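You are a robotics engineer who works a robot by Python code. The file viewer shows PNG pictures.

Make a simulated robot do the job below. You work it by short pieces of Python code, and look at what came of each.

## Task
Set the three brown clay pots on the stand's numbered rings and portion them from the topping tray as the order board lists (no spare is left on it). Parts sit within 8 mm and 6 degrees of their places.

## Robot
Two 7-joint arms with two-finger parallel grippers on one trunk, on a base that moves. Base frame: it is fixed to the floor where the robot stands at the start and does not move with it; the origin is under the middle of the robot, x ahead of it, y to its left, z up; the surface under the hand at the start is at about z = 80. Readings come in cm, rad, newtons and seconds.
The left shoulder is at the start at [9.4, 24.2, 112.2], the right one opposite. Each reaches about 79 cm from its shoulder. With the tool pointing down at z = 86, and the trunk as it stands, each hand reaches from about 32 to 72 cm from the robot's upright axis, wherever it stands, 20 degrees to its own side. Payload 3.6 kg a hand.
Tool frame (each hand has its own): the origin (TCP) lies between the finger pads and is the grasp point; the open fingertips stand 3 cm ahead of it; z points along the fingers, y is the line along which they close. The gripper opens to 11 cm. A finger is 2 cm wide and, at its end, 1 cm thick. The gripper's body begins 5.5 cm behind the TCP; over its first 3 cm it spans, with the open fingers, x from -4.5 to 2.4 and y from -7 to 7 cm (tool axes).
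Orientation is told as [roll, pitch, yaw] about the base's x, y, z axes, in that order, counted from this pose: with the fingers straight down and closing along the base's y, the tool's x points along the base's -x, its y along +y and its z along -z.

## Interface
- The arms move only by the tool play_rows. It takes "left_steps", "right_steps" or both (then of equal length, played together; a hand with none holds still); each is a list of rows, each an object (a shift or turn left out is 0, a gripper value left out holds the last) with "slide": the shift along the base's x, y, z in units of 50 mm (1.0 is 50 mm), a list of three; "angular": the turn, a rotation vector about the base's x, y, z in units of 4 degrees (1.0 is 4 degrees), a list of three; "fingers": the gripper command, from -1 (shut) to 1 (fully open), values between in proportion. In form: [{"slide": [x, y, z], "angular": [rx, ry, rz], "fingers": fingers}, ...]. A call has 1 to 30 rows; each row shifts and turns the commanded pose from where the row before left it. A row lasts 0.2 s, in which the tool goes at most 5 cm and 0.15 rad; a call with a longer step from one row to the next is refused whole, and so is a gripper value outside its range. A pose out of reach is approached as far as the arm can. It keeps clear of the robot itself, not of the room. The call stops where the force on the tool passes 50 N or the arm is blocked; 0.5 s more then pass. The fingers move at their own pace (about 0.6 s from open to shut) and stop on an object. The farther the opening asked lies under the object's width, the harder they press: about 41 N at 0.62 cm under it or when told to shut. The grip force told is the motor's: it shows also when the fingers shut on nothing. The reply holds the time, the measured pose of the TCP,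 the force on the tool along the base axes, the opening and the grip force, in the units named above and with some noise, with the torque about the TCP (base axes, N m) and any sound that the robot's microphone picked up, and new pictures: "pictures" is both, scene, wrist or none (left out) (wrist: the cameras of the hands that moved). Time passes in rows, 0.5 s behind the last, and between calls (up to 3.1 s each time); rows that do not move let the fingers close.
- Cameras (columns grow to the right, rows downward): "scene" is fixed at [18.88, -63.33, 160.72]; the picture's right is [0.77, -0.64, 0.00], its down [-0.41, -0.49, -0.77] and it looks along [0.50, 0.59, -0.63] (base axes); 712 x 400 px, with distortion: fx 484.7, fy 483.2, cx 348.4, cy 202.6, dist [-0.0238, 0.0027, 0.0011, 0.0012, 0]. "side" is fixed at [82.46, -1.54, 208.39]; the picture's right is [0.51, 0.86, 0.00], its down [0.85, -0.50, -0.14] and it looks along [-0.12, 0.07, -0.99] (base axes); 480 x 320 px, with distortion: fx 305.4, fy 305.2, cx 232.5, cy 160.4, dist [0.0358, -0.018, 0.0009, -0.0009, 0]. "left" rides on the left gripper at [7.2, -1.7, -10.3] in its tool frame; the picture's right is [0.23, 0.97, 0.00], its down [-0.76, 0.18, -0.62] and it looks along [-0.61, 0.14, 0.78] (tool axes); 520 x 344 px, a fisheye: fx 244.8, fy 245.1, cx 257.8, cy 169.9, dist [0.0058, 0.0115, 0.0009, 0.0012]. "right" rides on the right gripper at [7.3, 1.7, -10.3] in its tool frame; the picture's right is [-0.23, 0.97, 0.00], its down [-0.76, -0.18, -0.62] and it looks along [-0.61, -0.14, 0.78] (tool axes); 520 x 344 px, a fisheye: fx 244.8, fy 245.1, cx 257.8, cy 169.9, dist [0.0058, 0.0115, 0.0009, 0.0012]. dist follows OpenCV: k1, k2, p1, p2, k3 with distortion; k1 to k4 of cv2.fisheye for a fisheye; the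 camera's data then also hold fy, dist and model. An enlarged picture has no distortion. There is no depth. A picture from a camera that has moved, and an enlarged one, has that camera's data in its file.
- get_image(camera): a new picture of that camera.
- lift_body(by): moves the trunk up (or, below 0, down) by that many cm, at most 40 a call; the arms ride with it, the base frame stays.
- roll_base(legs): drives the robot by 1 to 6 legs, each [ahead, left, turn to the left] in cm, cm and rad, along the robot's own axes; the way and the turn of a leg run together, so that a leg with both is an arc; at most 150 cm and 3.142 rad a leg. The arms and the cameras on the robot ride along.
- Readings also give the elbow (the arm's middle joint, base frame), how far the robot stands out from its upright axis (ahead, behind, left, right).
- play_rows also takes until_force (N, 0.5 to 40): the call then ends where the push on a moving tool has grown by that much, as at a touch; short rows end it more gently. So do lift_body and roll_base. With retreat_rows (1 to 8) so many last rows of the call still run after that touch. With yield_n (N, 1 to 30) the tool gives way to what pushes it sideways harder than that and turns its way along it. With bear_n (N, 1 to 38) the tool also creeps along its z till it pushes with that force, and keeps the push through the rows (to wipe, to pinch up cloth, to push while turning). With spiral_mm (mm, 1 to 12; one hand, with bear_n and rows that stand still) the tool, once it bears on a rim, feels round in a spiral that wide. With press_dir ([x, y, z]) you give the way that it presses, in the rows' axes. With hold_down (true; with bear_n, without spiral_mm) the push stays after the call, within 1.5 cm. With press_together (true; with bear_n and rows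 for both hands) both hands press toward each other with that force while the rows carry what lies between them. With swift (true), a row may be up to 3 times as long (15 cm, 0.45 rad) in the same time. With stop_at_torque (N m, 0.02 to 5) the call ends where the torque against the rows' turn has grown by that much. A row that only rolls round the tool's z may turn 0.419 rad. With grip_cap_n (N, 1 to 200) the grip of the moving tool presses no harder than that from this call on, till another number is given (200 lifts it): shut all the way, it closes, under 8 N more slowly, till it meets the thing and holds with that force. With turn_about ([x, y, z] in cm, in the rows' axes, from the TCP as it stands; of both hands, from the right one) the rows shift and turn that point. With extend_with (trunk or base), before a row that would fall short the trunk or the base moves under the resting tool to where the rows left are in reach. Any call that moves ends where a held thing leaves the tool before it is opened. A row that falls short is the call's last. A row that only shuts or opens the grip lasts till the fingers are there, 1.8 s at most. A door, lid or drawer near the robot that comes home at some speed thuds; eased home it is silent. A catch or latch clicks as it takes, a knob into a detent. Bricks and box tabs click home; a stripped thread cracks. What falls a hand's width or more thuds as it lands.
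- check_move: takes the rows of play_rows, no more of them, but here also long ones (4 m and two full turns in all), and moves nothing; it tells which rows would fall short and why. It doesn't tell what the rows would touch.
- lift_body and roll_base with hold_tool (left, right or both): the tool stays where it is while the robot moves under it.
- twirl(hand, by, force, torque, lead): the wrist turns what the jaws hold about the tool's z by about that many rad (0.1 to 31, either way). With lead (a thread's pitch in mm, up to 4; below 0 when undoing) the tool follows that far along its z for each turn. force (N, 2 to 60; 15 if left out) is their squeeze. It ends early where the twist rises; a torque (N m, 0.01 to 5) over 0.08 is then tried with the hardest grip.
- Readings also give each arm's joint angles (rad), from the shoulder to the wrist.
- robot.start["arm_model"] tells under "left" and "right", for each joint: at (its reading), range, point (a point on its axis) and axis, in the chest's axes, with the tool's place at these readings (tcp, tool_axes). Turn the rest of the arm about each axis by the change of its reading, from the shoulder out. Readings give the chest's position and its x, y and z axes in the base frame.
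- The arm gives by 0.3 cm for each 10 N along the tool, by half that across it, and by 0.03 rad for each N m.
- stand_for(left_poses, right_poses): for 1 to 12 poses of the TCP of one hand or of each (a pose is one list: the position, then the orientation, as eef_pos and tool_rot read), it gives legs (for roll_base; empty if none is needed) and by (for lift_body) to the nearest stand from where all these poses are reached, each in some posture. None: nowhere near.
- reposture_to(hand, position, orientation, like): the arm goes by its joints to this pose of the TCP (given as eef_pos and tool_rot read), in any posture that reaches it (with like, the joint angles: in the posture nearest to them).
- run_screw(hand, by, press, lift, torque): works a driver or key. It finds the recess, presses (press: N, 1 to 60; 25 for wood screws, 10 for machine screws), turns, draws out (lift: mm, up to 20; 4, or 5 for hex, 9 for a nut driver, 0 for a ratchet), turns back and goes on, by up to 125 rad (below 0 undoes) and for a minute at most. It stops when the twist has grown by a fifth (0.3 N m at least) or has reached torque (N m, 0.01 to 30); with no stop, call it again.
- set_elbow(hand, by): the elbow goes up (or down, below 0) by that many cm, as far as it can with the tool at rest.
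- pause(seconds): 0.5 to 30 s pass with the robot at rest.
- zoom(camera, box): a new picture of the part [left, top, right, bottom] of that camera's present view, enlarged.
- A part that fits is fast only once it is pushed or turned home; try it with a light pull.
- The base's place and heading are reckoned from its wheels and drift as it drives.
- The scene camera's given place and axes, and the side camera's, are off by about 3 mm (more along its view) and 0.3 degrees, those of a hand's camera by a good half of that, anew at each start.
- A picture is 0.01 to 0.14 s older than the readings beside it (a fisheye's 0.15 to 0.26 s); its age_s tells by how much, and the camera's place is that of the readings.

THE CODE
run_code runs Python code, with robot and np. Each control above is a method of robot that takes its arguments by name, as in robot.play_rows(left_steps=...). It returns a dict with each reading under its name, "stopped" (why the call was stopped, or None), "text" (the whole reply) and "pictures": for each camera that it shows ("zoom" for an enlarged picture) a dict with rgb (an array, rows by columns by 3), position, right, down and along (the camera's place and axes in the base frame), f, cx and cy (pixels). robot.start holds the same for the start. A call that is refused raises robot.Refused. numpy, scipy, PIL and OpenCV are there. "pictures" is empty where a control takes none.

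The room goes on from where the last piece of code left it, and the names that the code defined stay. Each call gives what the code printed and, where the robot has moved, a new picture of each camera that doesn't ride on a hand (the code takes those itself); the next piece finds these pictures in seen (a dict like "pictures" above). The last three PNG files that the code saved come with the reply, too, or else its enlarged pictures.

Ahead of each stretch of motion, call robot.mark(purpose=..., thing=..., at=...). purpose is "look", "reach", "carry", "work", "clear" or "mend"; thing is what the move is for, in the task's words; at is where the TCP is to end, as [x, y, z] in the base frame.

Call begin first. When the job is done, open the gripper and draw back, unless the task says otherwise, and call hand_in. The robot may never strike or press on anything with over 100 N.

Request:
begin()

```text
The code runs in /workdir/runs/start0.
clock: 0.0
left_eef_pos: [46.34, 13.97, 114.55]
left_tool_rot: [0.001, 0.0, 0.0]
left_contact_force: [0.1, -0.4, 0.0]
left_torque: [0.04, 0.0, 0.01]
left_width: 11.01
left_gripper_force: 0.0
left_joint angles: [2.429, 0.572, -1.731, 1.709, 2.848, -2.093, 1.841]
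left_elbow: [31.95, 38.72, 128.46]
right_eef_pos: [40.18, -23.53, 110.65]
right_tool_rot: [-0.001, 0.002, 0.0]
right_contact_force: [-0.2, -0.7, -0.3]
right_torque: [-0.02, 0.01, 0.01]
right_width: 10.99
right_gripper_force: 0.1
right_joint angles: [2.211, 0.962, -1.466, 2.082, -1.976, 2.325, -2.803]
right_elbow: [27.62, -48.34, 120.85]
trunk travel left (down, up): [-23.9, 52.4]
robot x, y, heading: [-0.06, 0.24, -0.001]
stands out: [51.8, 27.0, 45.4, 54.6]
chest position: [7.57, -0.05, 112.58]
chest axes: [[0.9781, 0.0, -0.2082], [0.0, 1.0, 0.0001], [0.2082, -0.0001, 0.9781]]
at 0 s; pictures: scene, side
```

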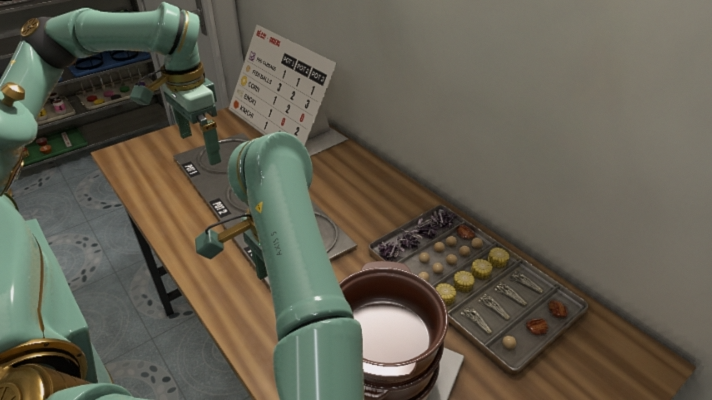

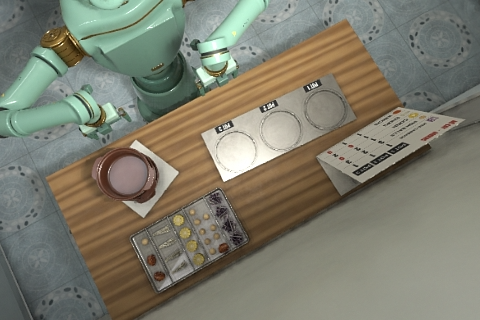

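```python
import numpy as np, cv2, json
from PIL import Image
print(robot.start.keys())
print(robot.start['arm_model'])
def save(p,name):
    Image.fromarray(p['rgb']).save(name)
z=robot.zoom(camera='scene',box=[220,15,350,150]); 
p=z['pictures']['zoom']; print({k:(v if k!='rgb' else v.shape) for k,v in p.items()})
save(p,'a.png')
z=robot.zoom(camera='scene',box=[360,195,600,385]); save(z['pictures']['zoom'],'b.png')
z=robot.zoom(camera='side',box=[80,130,200,230]); save(z['pictures']['zoom'],'c.png')
```

```text
dict_keys(['stopped', 'text', 'clock', 'left_eef_pos', 'left_tool_rot', 'left_contact_force', 'left_torque', 'left_width', 'left_gripper_force', 'left_joint angles', 'left_elbow', 'right_eef_pos', 'right_tool_rot', 'right_contact_force', 'right_torque', 'right_width', 'right_gripper_force', 'right_joint angles', 'right_elbow', 'trunk travel left (down, up)', 'robot x, y, heading', 'stands out', 'chest position', 'chest axes', 'pictures', 'arm_model'])
{'left': {'at': [2.4295, 0.57177, -1.73206, 1.70833, 2.84768, -2.0923, 1.84132], 'range': [[-1.15192, 2.96706], [-0.40143, 2.56563], [-2.56563, 2.56563], [0.03491, 2.51327], [-2.86234, 2.86234], [-2.86234, 2.86234], [-3.00197, 3.00197]], 'point': [[1.93, 17.37, 0.02], [1.93, 24.18, 0.02], [7.07, 29.24, 5.98], [20.43, 38.64, 20.76], [25.81, 31.61, 24.65], [33.45, 14.05, 28.76], [34.6, 14.05, 23.38]], 'axis': [[0.0, -1.0, 0.0001], [-0.7574, 0.0, 0.6529], [-0.5491, -0.5411, -0.6369], [0.6909, 0.1349, -0.7102], [-0.3905, 0.8964, -0.2096], [-0.9205, 0.2307, 0.3153], [-0.2083, 0.0003, 0.9781]], 'slides': [False, False, False, False, False, False, False], 'tcp': [37.41, 14.05, 10.17], 'tool_axes': [[-0.9781, -0.001, -0.2083], [-0.001, 1.0, -0.0005], [0.2083, -0.0003, -0.9781]]}, 'right': {'at': [2.21116, 0.9608, -1.46538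, 2.0827, -1.97536, 2.32548, -2.803], 'range': [[-1.15192, 2.96706], [-0.40143, 2.56563], [-2.56563, 2.56563], [0.03491, 2.51327], [-2.86234, 2.86234], [-2.86234, 2.86234], [-3.00197, 3.00197]], 'point': [[1.93, -17.36, 0.02], [1.93, -24.16, 0.02], [6.23, -31.84, 3.22], [17.98, -48.08, 12.37], [22.66, -41.07, 17.11], [28.34, -23.48, 23.58], [29.48, -23.48, 18.2]], 'axis': [[0.0, -1.0, 0.0001], [0.5979, -0.0001, -0.8016], [0.4592, -0.8197, 0.3425], [-0.6637, -0.0602, 0.7456], [0.2899, 0.8982, 0.3306], [-0.1776, 0.8164, -0.5494], [0.2079, -0.0004, -0.9782]], 'slides': [False, False, False, False, False, False, False], 'tcp': [32.29, -23.49, 4.99], 'tool_axes': [[-0.9782, -0.0004, -0.2079], [-0.0003, 1.0, -0.0005], [0.2079, -0.0004, -0.9782]]}}
{'position': array([ 18.88, -63.33, 160.72]), 'right': array([ 0.7668, -0.6419,  0.    ]), 'down': array([-0.4062, -0.4852, -0.7743]), 'along': array([ 0.4971,  0.5937, -0.6328]), 'f': 1410.0, 'cx': 541.8, 'cy': 551.2, 'age_s': 0.067, 'rgb': (398, 712, 3)}
at 0 s; pictures: a.png, b.png, c.png
```

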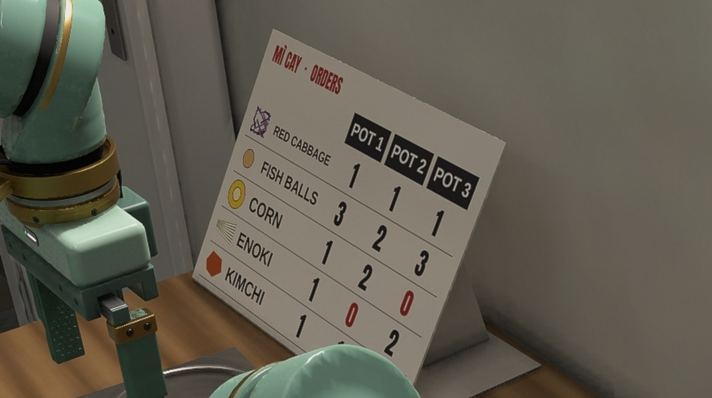

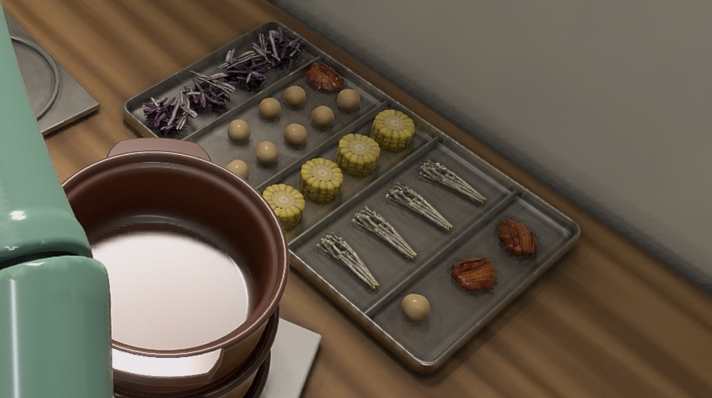

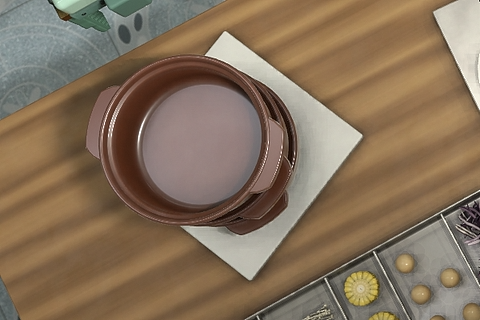

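```python
Z={}
def zm(cam,box,name=None):
    z=robot.zoom(camera=cam,box=box)['pictures']['zoom']
    if name: save(z,name); Z[name]=z
    return z
z=zm('side',[310,95,475,205],'a.png')
Image.fromarray(z['rgb']).rotate(180).resize((960,640),Image.LANCZOS).save('a.png')
z=zm('side',[115,180,265,300],'b.png')
Image.fromarray(z['rgb']).resize((960,640),Image.LANCZOS).save('b.png')
z=zm('side',[190,65,365,190],'c.png')
Image.fromarray(z['rgb']).resize((960,640),Image.LANCZOS).save('c.png')
for c,p in robot.start['pictures'].items(): print(c,{k:(v if k!='rgb' else v.shape) for k,v in p.items()})
```

```text
scene {'position': array([ 18.88, -63.33, 160.72]), 'right': array([ 0.7668, -0.6419,  0.    ]), 'down': array([-0.4062, -0.4852, -0.7743]), 'along': array([ 0.4971,  0.5937, -0.6328]), 'f': 484.7, 'cx': 348.4, 'cy': 202.6, 'fy': 483.2, 'dist': array([-0.0238,  0.0027,  0.0011,  0.0012,  0.    ]), 'model': 'radial', 'age_s': 0.067, 'rgb': (400, 712, 3)}
right {'position': array([ 32.95, -21.89, 120.93]), 'right': array([2.277e-01, 9.737e-01, 3.000e-04]), 'down': array([ 0.7624, -0.1785,  0.6219]), 'along': array([ 0.6057, -0.1414, -0.783 ]), 'f': 244.8, 'cx': 257.8, 'cy': 169.9, 'fy': 245.1, 'dist': array([0.0058, 0.0115, 0.0009, 0.0012]), 'model': 'fisheye', 'age_s': 0.187, 'rgb': (344, 520, 3)}
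left {'position': array([ 38.97,  12.35, 125.03]), 'right': array([-0.2285,  0.9735, -0.    ]), 'down': array([0.7609, 0.1786, 0.6238]), 'along': array([ 0.6073,  0.1425, -0.7816]), 'f': 244.8, 'cx': 257.8, 'cy': 169.9, 'fy': 245.1, 'dist': array([0.0058, 0.0115, 0.0009, 0.0012]), 'model': 'fisheye', 'age_s': 0.197, 'rgb': (344, 520, 3)}
side {'position': array([ 82.46,  -1.54, 208.39]), 'right': array([0.5091, 0.8607, 0.    ]), 'down': array([ 0.8519, -0.5039, -0.1425]), 'along': array([-0.1227,  0.0726, -0.9898]), 'f': 305.4, 'cx': 232.5, 'cy': 160.4, 'fy': 305.2, 'dist': array([ 0.0358, -0.018 ,  0.0009, -0.0009,  0.    ]), 'model': 'radial', 'age_s': 0.068, 'rgb': (320, 480, 3)}
at 0 s; pictures: a.png, b.png, c.png
```

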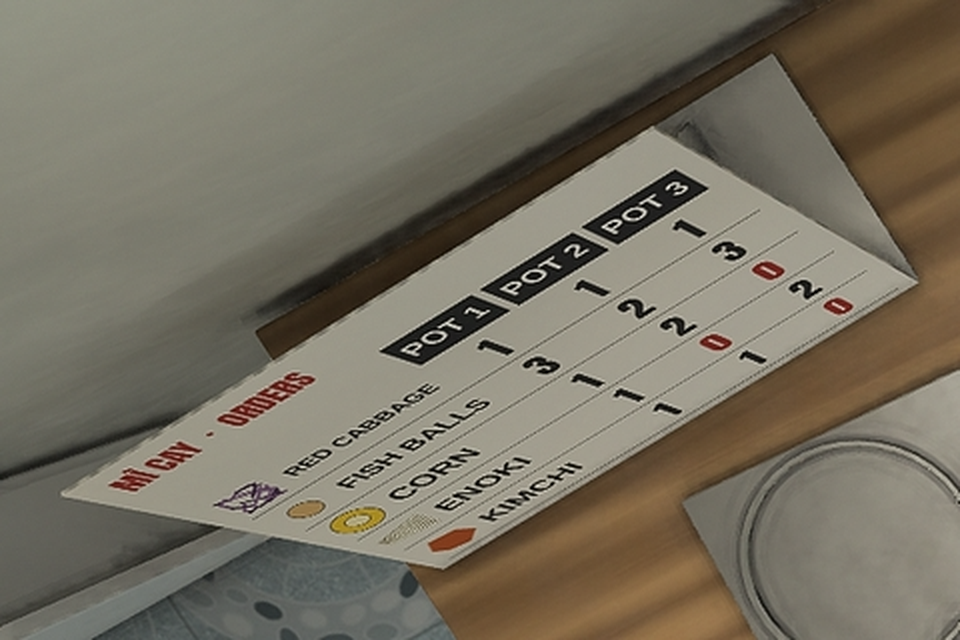

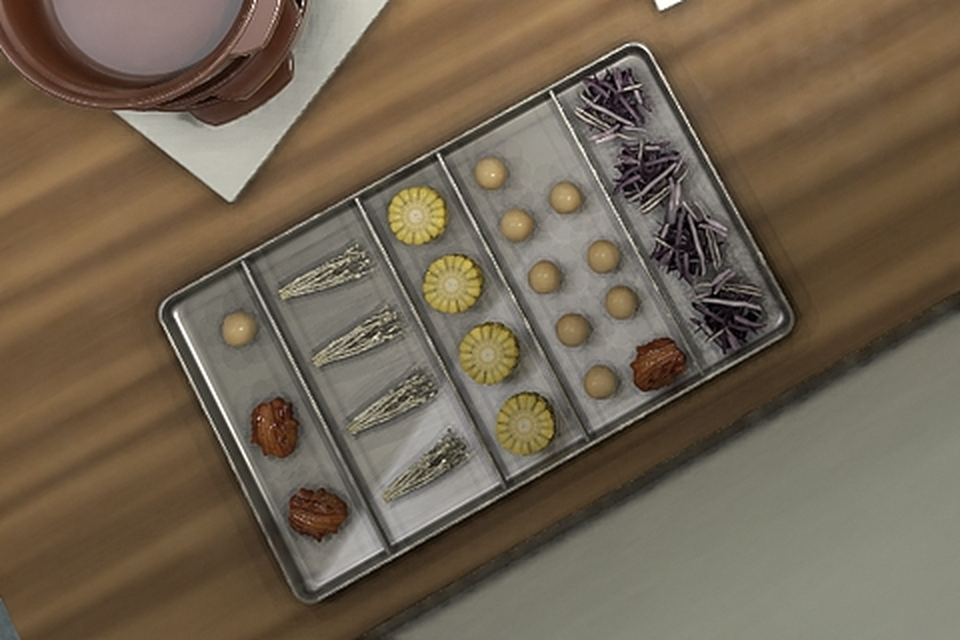

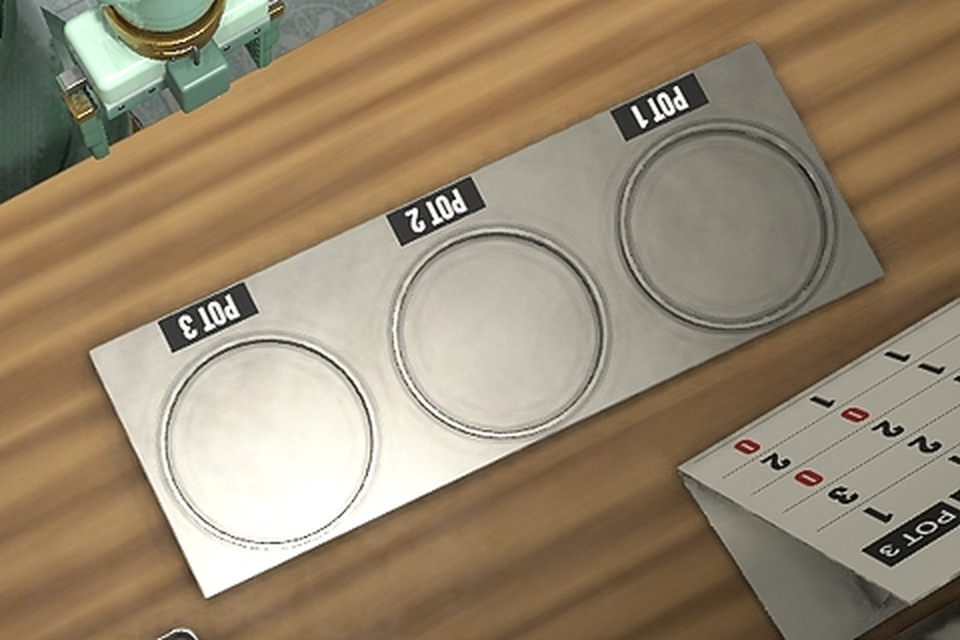

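```python
def gi(cam):
    return robot.get_image(camera=cam)['pictures'][cam]
def up(p,name,s=2):
    im=Image.fromarray(p['rgb']); im.resize((im.width*s,im.height*s),Image.LANCZOS).save(name)
L0=gi('left'); R0=gi('right')
up(L0,'a.png'); up(R0,'b.png')
z=zm('scene',[290,250,490,400]); Z['pots_scene']=z; up(z,'c.png')
```

```text
at 0 s; pictures: a.png, b.png, c.png
```

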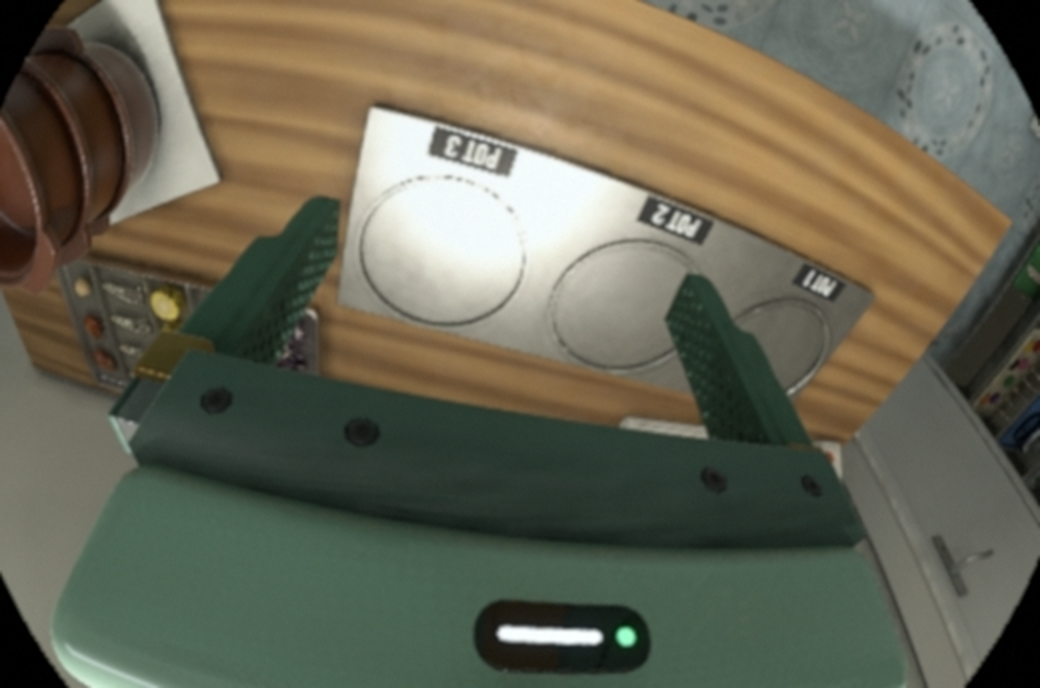

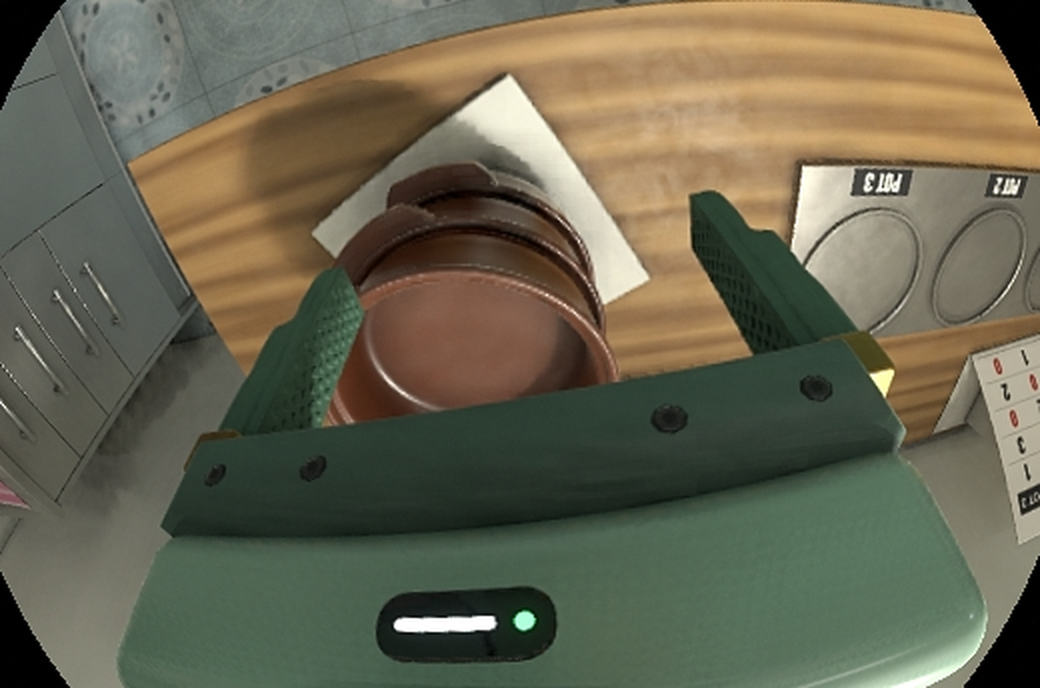

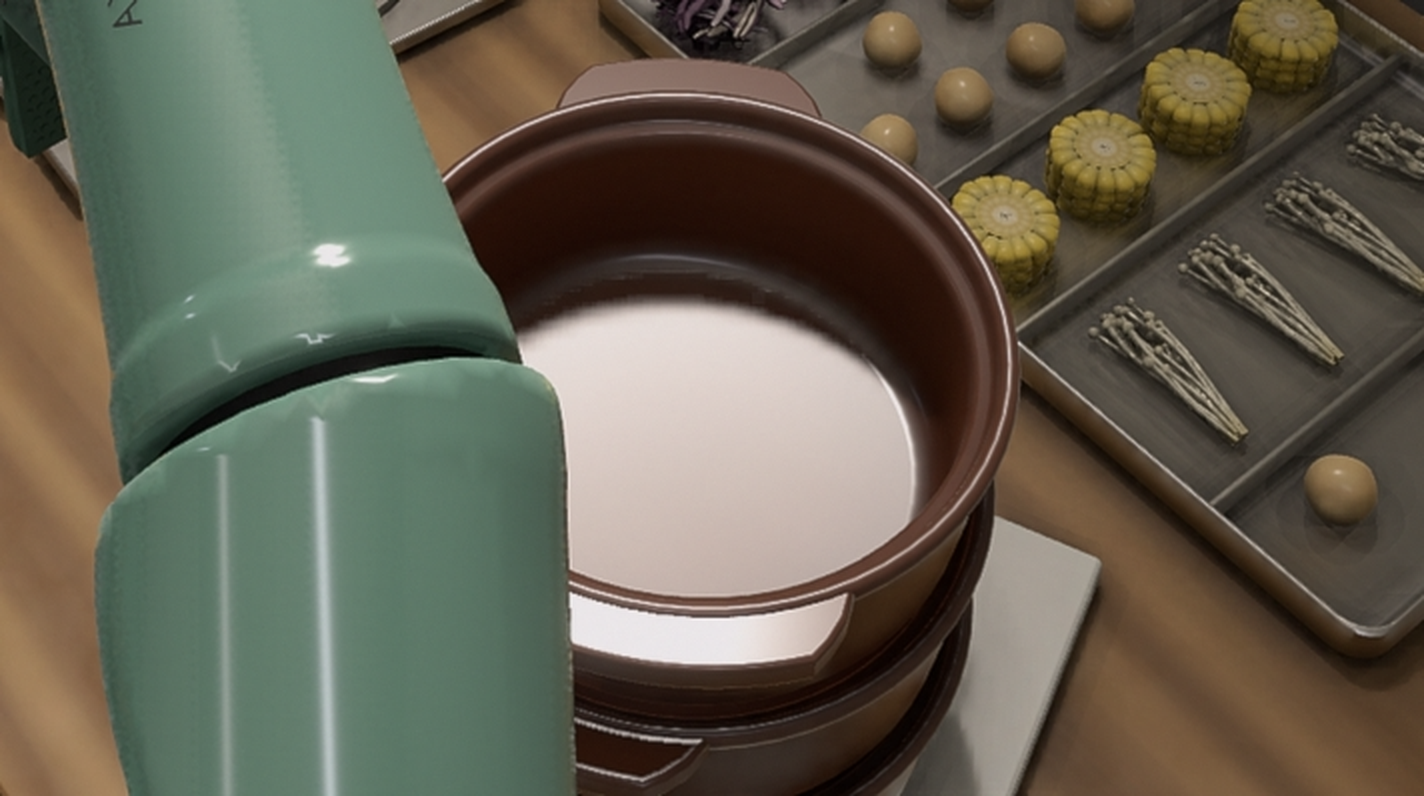

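```python
from scipy.spatial.transform import Rotation as Rot
from scipy.optimize import least_squares
def camR(p): return np.array([p['right'],p['down'],p['along']],float)
def proj(p,X):
    X=np.atleast_2d(np.array(X,float)); c=(X-p['position'])@camR(p).T
    fx=p['f']; fy=p.get('fy',fx); m=p.get('model')
    x=c[:,0]/c[:,2]; y=c[:,1]/c[:,2]
    if m=='fisheye':
        r=np.hypot(c[:,0],c[:,1]); th=np.arctan2(r,c[:,2]); k=p['dist']
        td=th*(1+k[0]*th**2+k[1]*th**4+k[2]*th**6+k[3]*th**8)
        x=c[:,0]/np.maximum(r,1e-9)*td; y=c[:,1]/np.maximum(r,1e-9)*td
    elif m=='radial':
        k1,k2,p1,p2,k3=p['dist']; r2=x*x+y*y; d=1+k1*r2+k2*r2**2+k3*r2**3
        x,y=x*d+2*p1*x*y+p2*(r2+2*x*x), y*d+p1*(r2+2*y*y)+2*p2*x*y
    return np.c_[fx*x+p['cx'],fy*y+p['cy']]
def ray(p,uv):
    uv=np.atleast_2d(np.array(uv,float)); fx=p['f']; fy=p.get('fy',fx); m=p.get('model')
    x=(uv[:,0]-p['cx'])/fx; y=(uv[:,1]-p['cy'])/fy
    if m=='fisheye':
        td=np.hypot(x,y); th=td.copy(); k=p['dist']
        for i in range(20): th=td/(1+k[0]*th**2+k[1]*th**4+k[2]*th**6+k[3]*th**8)
        c=np.c_[x/np.maximum(td,1e-9)*np.sin(th),y/np.maximum(td,1e-9)*np.sin(th),np.cos(th)]
    else:
        if m=='radial':
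            q=cv2.undistortPoints(np.c_[x,y].reshape(-1,1,2),np.eye(3),np.array(p['dist'])).reshape(-1,2); x,y=q[:,0],q[:,1]
        c=np.c_[x,y,np.ones_like(x)]
    d=c@camR(p); return d/np.linalg.norm(d,axis=1)[:,None]
def onz(p,uv,z):
    d=ray(p,uv); t=(z-p['position'][2])/d[:,2]; return p['position']+d*t[:,None]
def tri(obs):
    A=np.zeros((3,3)); b=np.zeros(3); ds=[]
    for p,uv in obs:
        d=ray(p,uv)[0]; M=np.eye(3)-np.outer(d,d); A+=M; b+=M@p['position']; ds.append((M,p['position']))
    X=np.linalg.solve(A,b); return X,[round(float(np.linalg.norm(M@(X-o))),2) for M,o in ds]
def ortho(p,x0,x1,y0,y1,z,s=20):
    # top view: up = +x, left = +y
    xs=x1-(np.arange(int((x1-x0)*s))+.5)/s; ys=y1-(np.arange(int((y1-y0)*s))+.5)/s
    Y,X=np.meshgrid(ys,xs); uv=proj(p,np.c_[X.ravel(),Y.ravel(),np.full(X.size,z)]).astype(np.float32)
    return cv2.remap(p['rgb'],uv[:,0].reshape(X.shape),uv[:,1].reshape(X.shape),cv2.INTER_CUBIC)
np.set_printoptions(precision=2,suppress=True)
Z['pots_side']=zm('side',[80,135,190,220]); up(Z['pots_side'],'a.png',3)
Z['pots_scene2']=zm('scene',[320,250,480,400]); up(Z['pots_scene2'],'b.png',2)
Z['pots_right']=zm('right',[140,20,340,220]); up(Z['pots_right'],'c.png',3)
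for k in ['pots_side','pots_scene2','pots_right']: print({a:(v if a!='rgb' else v.shape) for a,v in Z[k].items()})
```

```text
{'position': array([ 82.46,  -1.54, 208.39]), 'right': array([0.51, 0.86, 0.  ]), 'down': array([ 0.85, -0.5 , -0.14]), 'along': array([-0.12,  0.07, -0.99]), 'f': 1151.8, 'cx': 604.8, 'cy': 95.7, 'age_s': 0.068, 'rgb': (320, 480, 3)}
{'position': array([ 18.88, -63.33, 160.72]), 'right': array([ 0.77, -0.64,  0.  ]), 'down': array([-0.41, -0.49, -0.77]), 'along': array([ 0.5 ,  0.59, -0.63]), 'f': 1275.1, 'cx': 219.9, 'cy': -125.2, 'age_s': 0.067, 'rgb': (398, 712, 3)}
{'position': array([ 32.95, -21.89, 120.93]), 'right': array([0.23, 0.97, 0.  ]), 'down': array([ 0.76, -0.18,  0.62]), 'along': array([ 0.61, -0.14, -0.78]), 'f': 518.7, 'cx': 312.2, 'cy': 399.9, 'age_s': 0.187, 'rgb': (520, 520, 3)}
at 0 s; pictures: a.png, b.png, c.png
```

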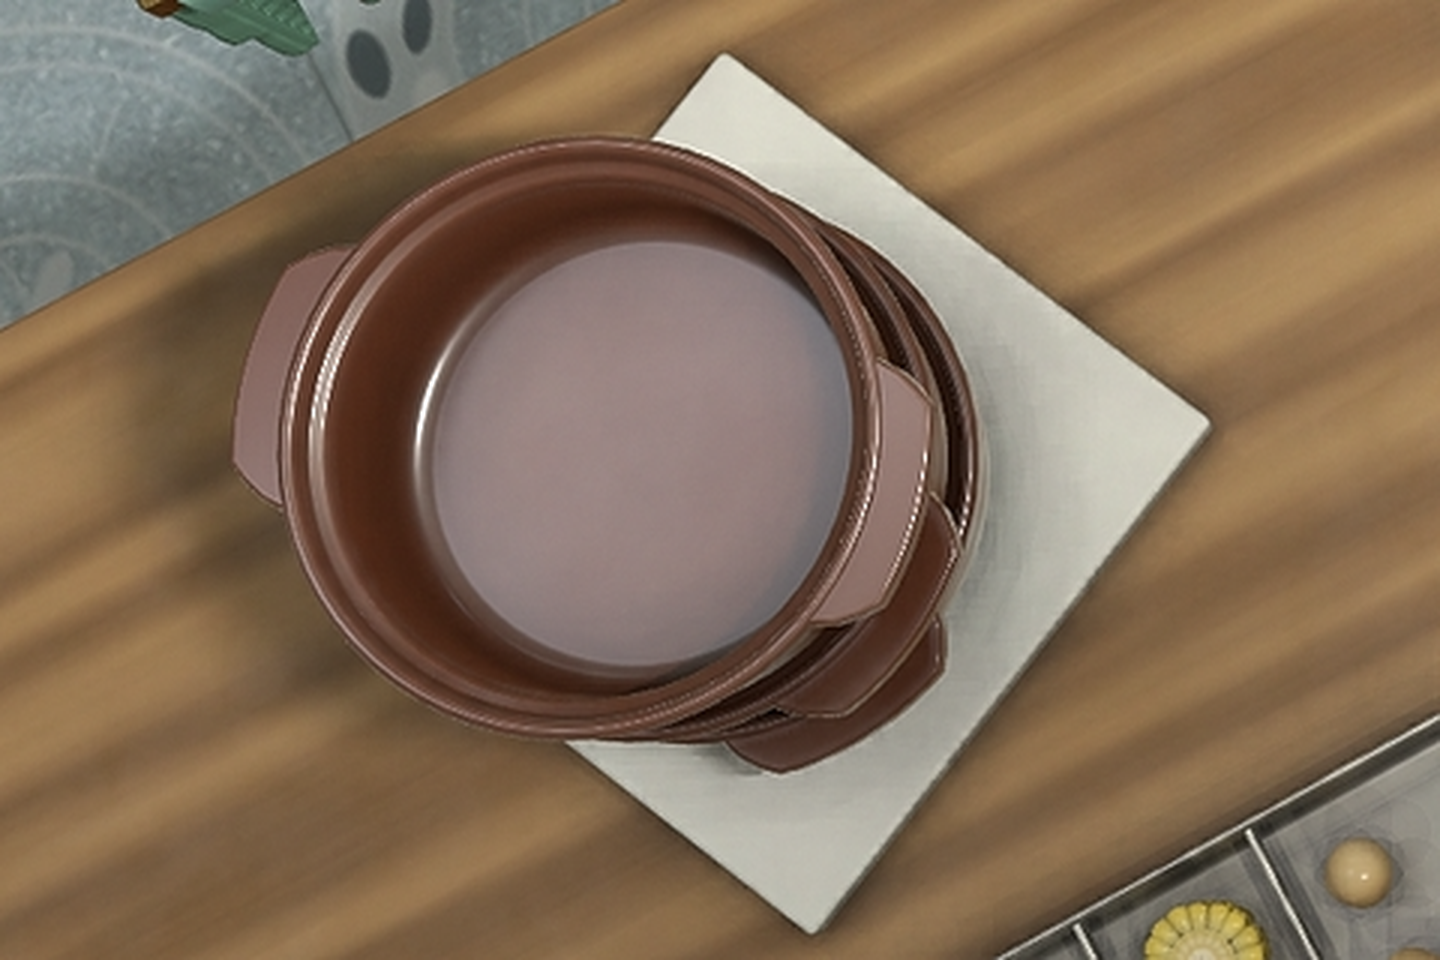

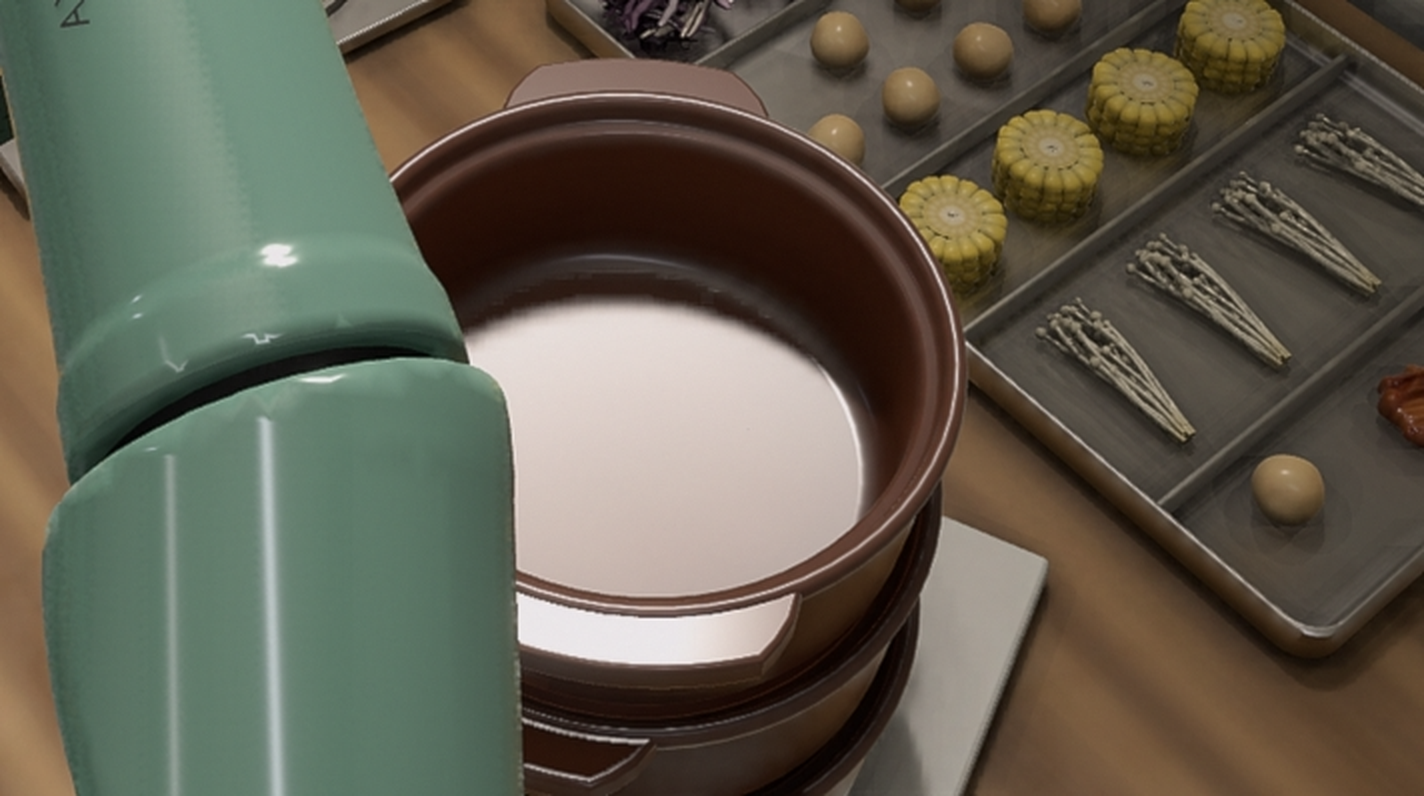

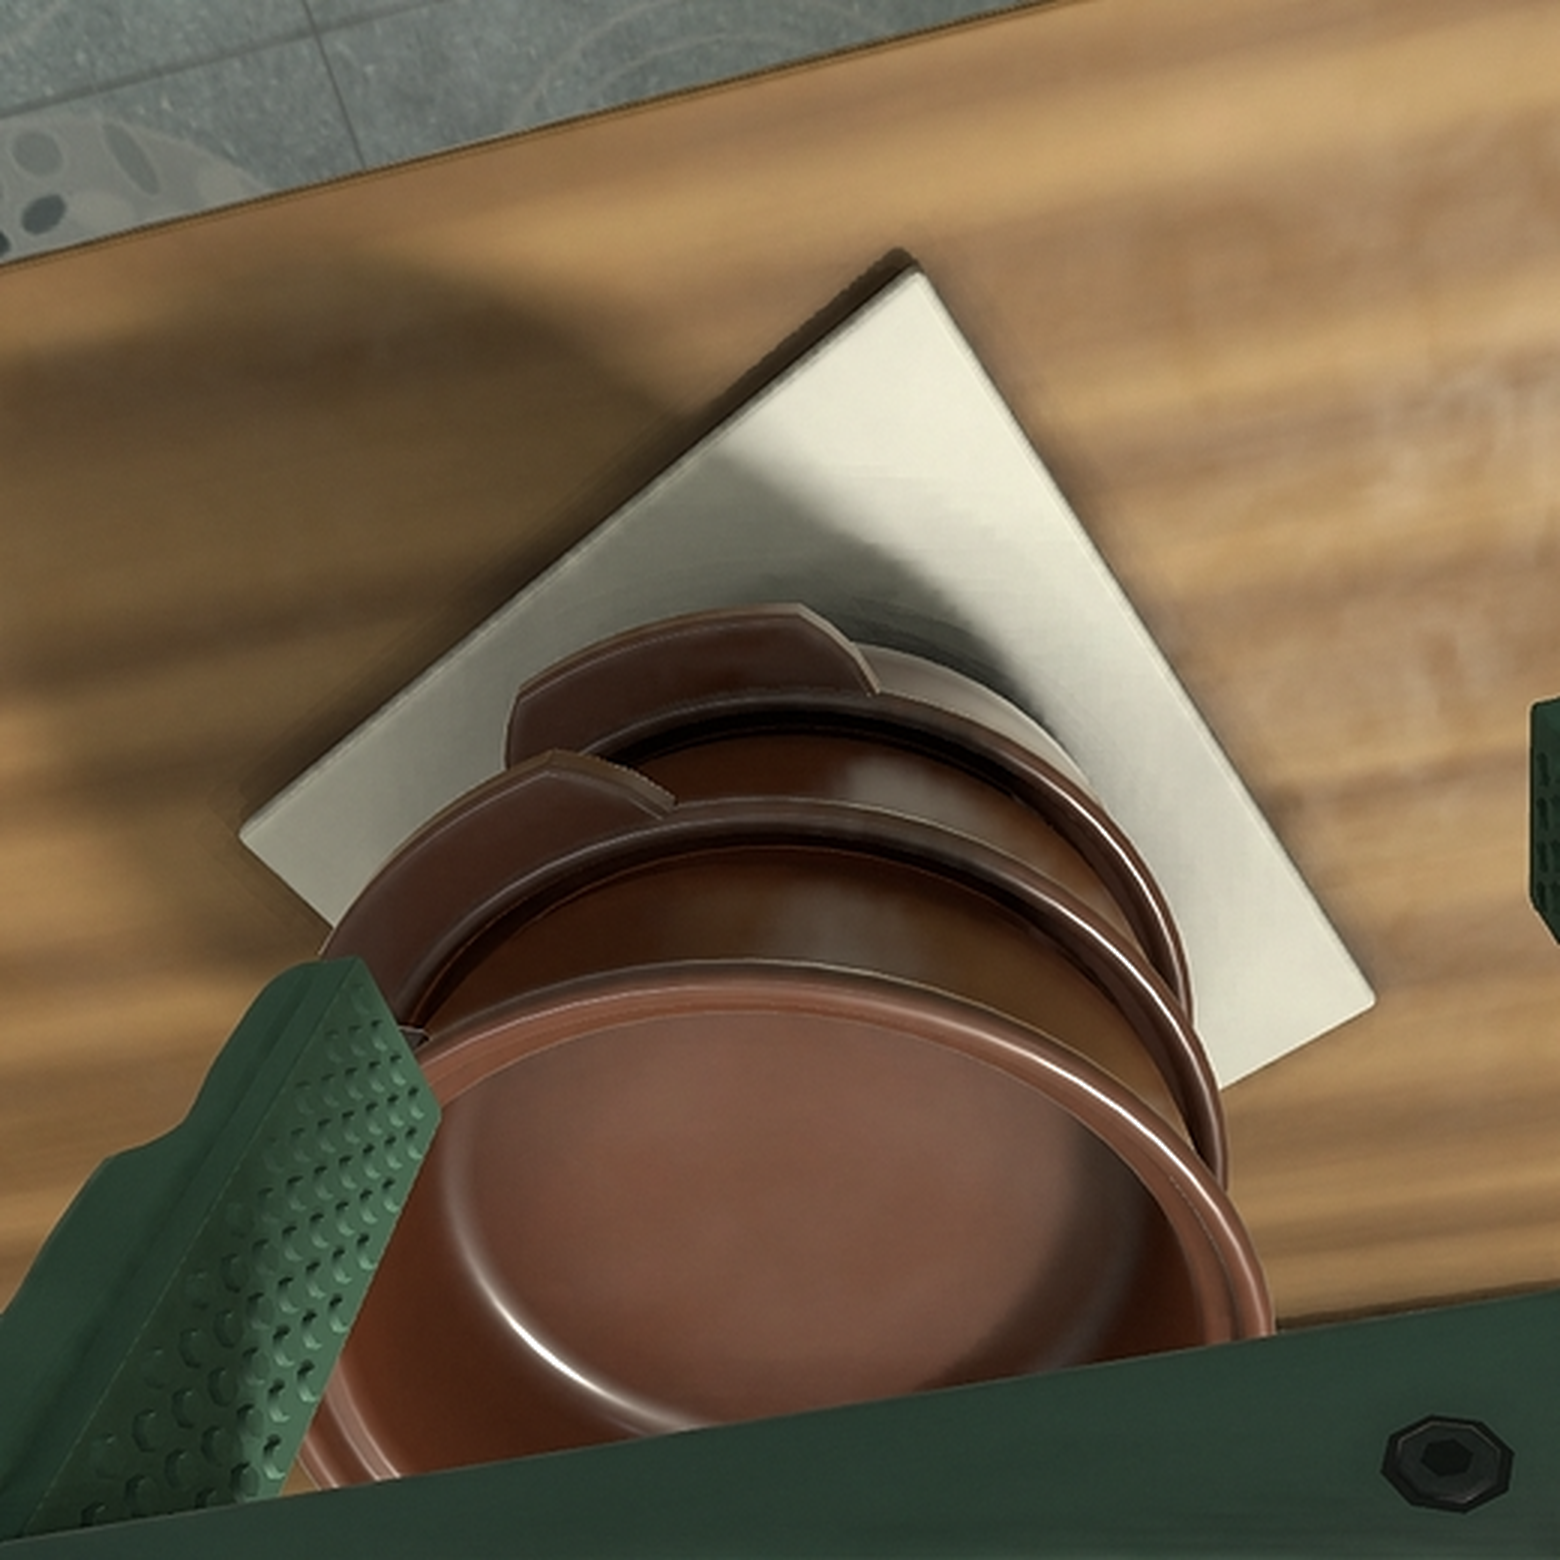

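```python
def dn(pts,s): return (np.array(pts,float)+.5)/s-.5
def fitcirc(obs,x0,fixr=None,fixz=None):
    def res(v):
        cx,cy,z,r=v
        if fixr is not None: r=fixr
        if fixz is not None: z=fixz
        out=[]
        for p,uv in obs:
            P=onz(p,uv,z); out+=list(np.hypot(P[:,0]-cx,P[:,1]-cy)-r)
        return out
    s=least_squares(res,x0); return s.x,np.array(res(s.x))
S=Z['pots_side'];C=Z['pots_scene2'];Rr=Z['pots_right']
o_side=(S,dn([(600,134),(500,150),(400,203),(355,246),(284,400),(284,511),(330,610),(420,697),(566,740),(700,155),(780,198),(879,360),(884,440),(812,622)],3))
o_scene=(C,dn([(390,180),(450,131),(506,108),(620,90),(768,117),(884,188),(945,277),(968,370),(950,470),(800,594),(660,617),(516,590)],2))
o_right=(Rr,dn([(430,1045),(560,982),(730,959),(900,980),(1050,1040),(1170,1130),(1240,1215),(1275,1320)],3))
print(fitcirc([o_side,o_scene],[52,-32,98,9]))
print(fitcirc([o_side,o_scene,o_right],[52,-32,98,9]))
print(fitcirc([o_side,o_right],[52,-32,98,9]))
print('mat',tri([(S,dn((725,54),3)),(Rr,dn((918,270),3))]),tri([(S,dn((1211,422),3)),(Rr,dn((1376,1000),3))]),tri([(S,dn((813,933),3)),(C,dn((1047,560),2))]))
o2=(Rr,dn([(680,803),(790,797),(900,815),(1020,862),(1120,940),(1190,1030),(1225,1140)],3))
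o3=(Rr,dn([(880,692),(960,718),(1050,765),(1130,845),(1180,940),(1194,1010)],3))
```

```text
(array([ 53.49, -29.93,  99.36,   9.75]), array([ 0.48,  0.4 ,  0.29,  0.19, -0.2 , -0.38, -0.7 , -0.79, -0.69,
        0.39,  0.4 ,  0.12, -0.06, -0.4 , -0.87, -0.51, -0.37, -0.02,
        0.38,  0.67,  0.66,  0.72,  0.77,  0.23, -0.18, -0.52]))
(array([ 53.53, -29.97,  99.45,   9.71]), array([ 0.55,  0.46,  0.33,  0.22, -0.2 , -0.39, -0.72, -0.81, -0.69,
        0.47,  0.49,  0.21,  0.02, -0.35, -0.84, -0.5 , -0.38, -0.06,
        0.33,  0.62,  0.63,  0.7 ,  0.77,  0.29, -0.1 , -0.41, -0.17,
       -0.05, -0.05, -0.07, -0.13, -0.15, -0.04,  0.01]))
(array([ 53.19, -29.5 ,  99.99,   9.48]), array([ 0.14,  0.09,  0.07,  0.05, -0.07, -0.04, -0.17, -0.1 ,  0.07,
        0.09,  0.18,  0.19,  0.16,  0.14,  0.08,  0.14,  0.06, -0.05,
       -0.2 , -0.31, -0.27, -0.27]))
mat (array([ 38.02, -23.29,  80.52]), [0.25, 0.25]) (array([ 59.59, -14.33,  80.55]), [0.28, 0.28]) (array([ 68.87, -36.42,  80.04]), [0.79, 0.79])
at 0 s; pictures: none, as the robot has not moved
```

```python
P0=dict(robot.start['pictures'])
side=P0['side']; scene=P0['scene']
for n,uv in dict(st3n=(201,131),st3f=(224,181),st1n=(331,73),st1f=(356,119),tabL=(345,19),tabR=(46,177)).items():
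    print(n,onz(side,uv,80.5))
def zat(cam,X,half=None,P=None):
    p=(P or P0)[cam]; uv=proj(p,X)[0]; H,W=p['rgb'].shape[:2]
    h=half or 30
    if not(0<=uv[0]<W and 0<=uv[1]<H): return None
    b=[uv[0]-h,uv[1]-h*H/W,uv[0]+h,uv[1]+h*H/W]
    b=[max(0,b[0]),max(0,b[1]),min(W,b[2]),min(H,b[3])]
    return zm(cam,[float(round(v)) for v in b])
def tile(z,X,n=120,s=2):
    uv=proj(z,X)[0]; x0=int(round(uv[0]))-n//2; y0=int(round(uv[1]))-n//2
    im=Image.fromarray(z['rgb']).crop((x0,y0,x0+n,y0+n)).resize((n*s,n*s),Image.LANCZOS)
    return im,(x0,y0)
for c in ['left','right']:
    z=zm(c,[160,20,460,200]) if c=='left' else zm(c,[380,60,520,200])
    Z['stand_'+c]=z; up(z,c+'.png',3); print({a:(v if a!='rgb' else v.shape) for a,v in z.items()})
Z['stand_side']=zm('side',[190,65,365,190]); up(Z['stand_side'],'side.png',3)
```

```text
st3n [[48.76  2.71 80.5 ]]
st3f [[72.3   0.34 80.5 ]]
st1n [[55.23 64.84 80.5 ]]
st1f [[78.13 62.66 80.5 ]]
tabL [[37.05 84.08 80.5 ]]
tabR [[ 33.19 -62.25  80.5 ]]
{'position': array([ 38.97,  12.35, 125.03]), 'right': array([-0.23,  0.97, -0.  ]), 'down': array([0.76, 0.18, 0.62]), 'along': array([ 0.61,  0.14, -0.78]), 'f': 295.8, 'cx': 143.3, 'cy': 375.6, 'age_s': 0.197, 'rgb': (520, 520, 3)}
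{'position': array([ 32.95, -21.89, 120.93]), 'right': array([0.23, 0.97, 0.  ]), 'down': array([ 0.76, -0.18,  0.62]), 'along': array([ 0.61, -0.14, -0.78]), 'f': 221.8, 'cx': 44.2, 'cy': 475.5, 'age_s': 0.187, 'rgb': (520, 520, 3)}
at 0 s; pictures: left.png, right.png, side.png
```

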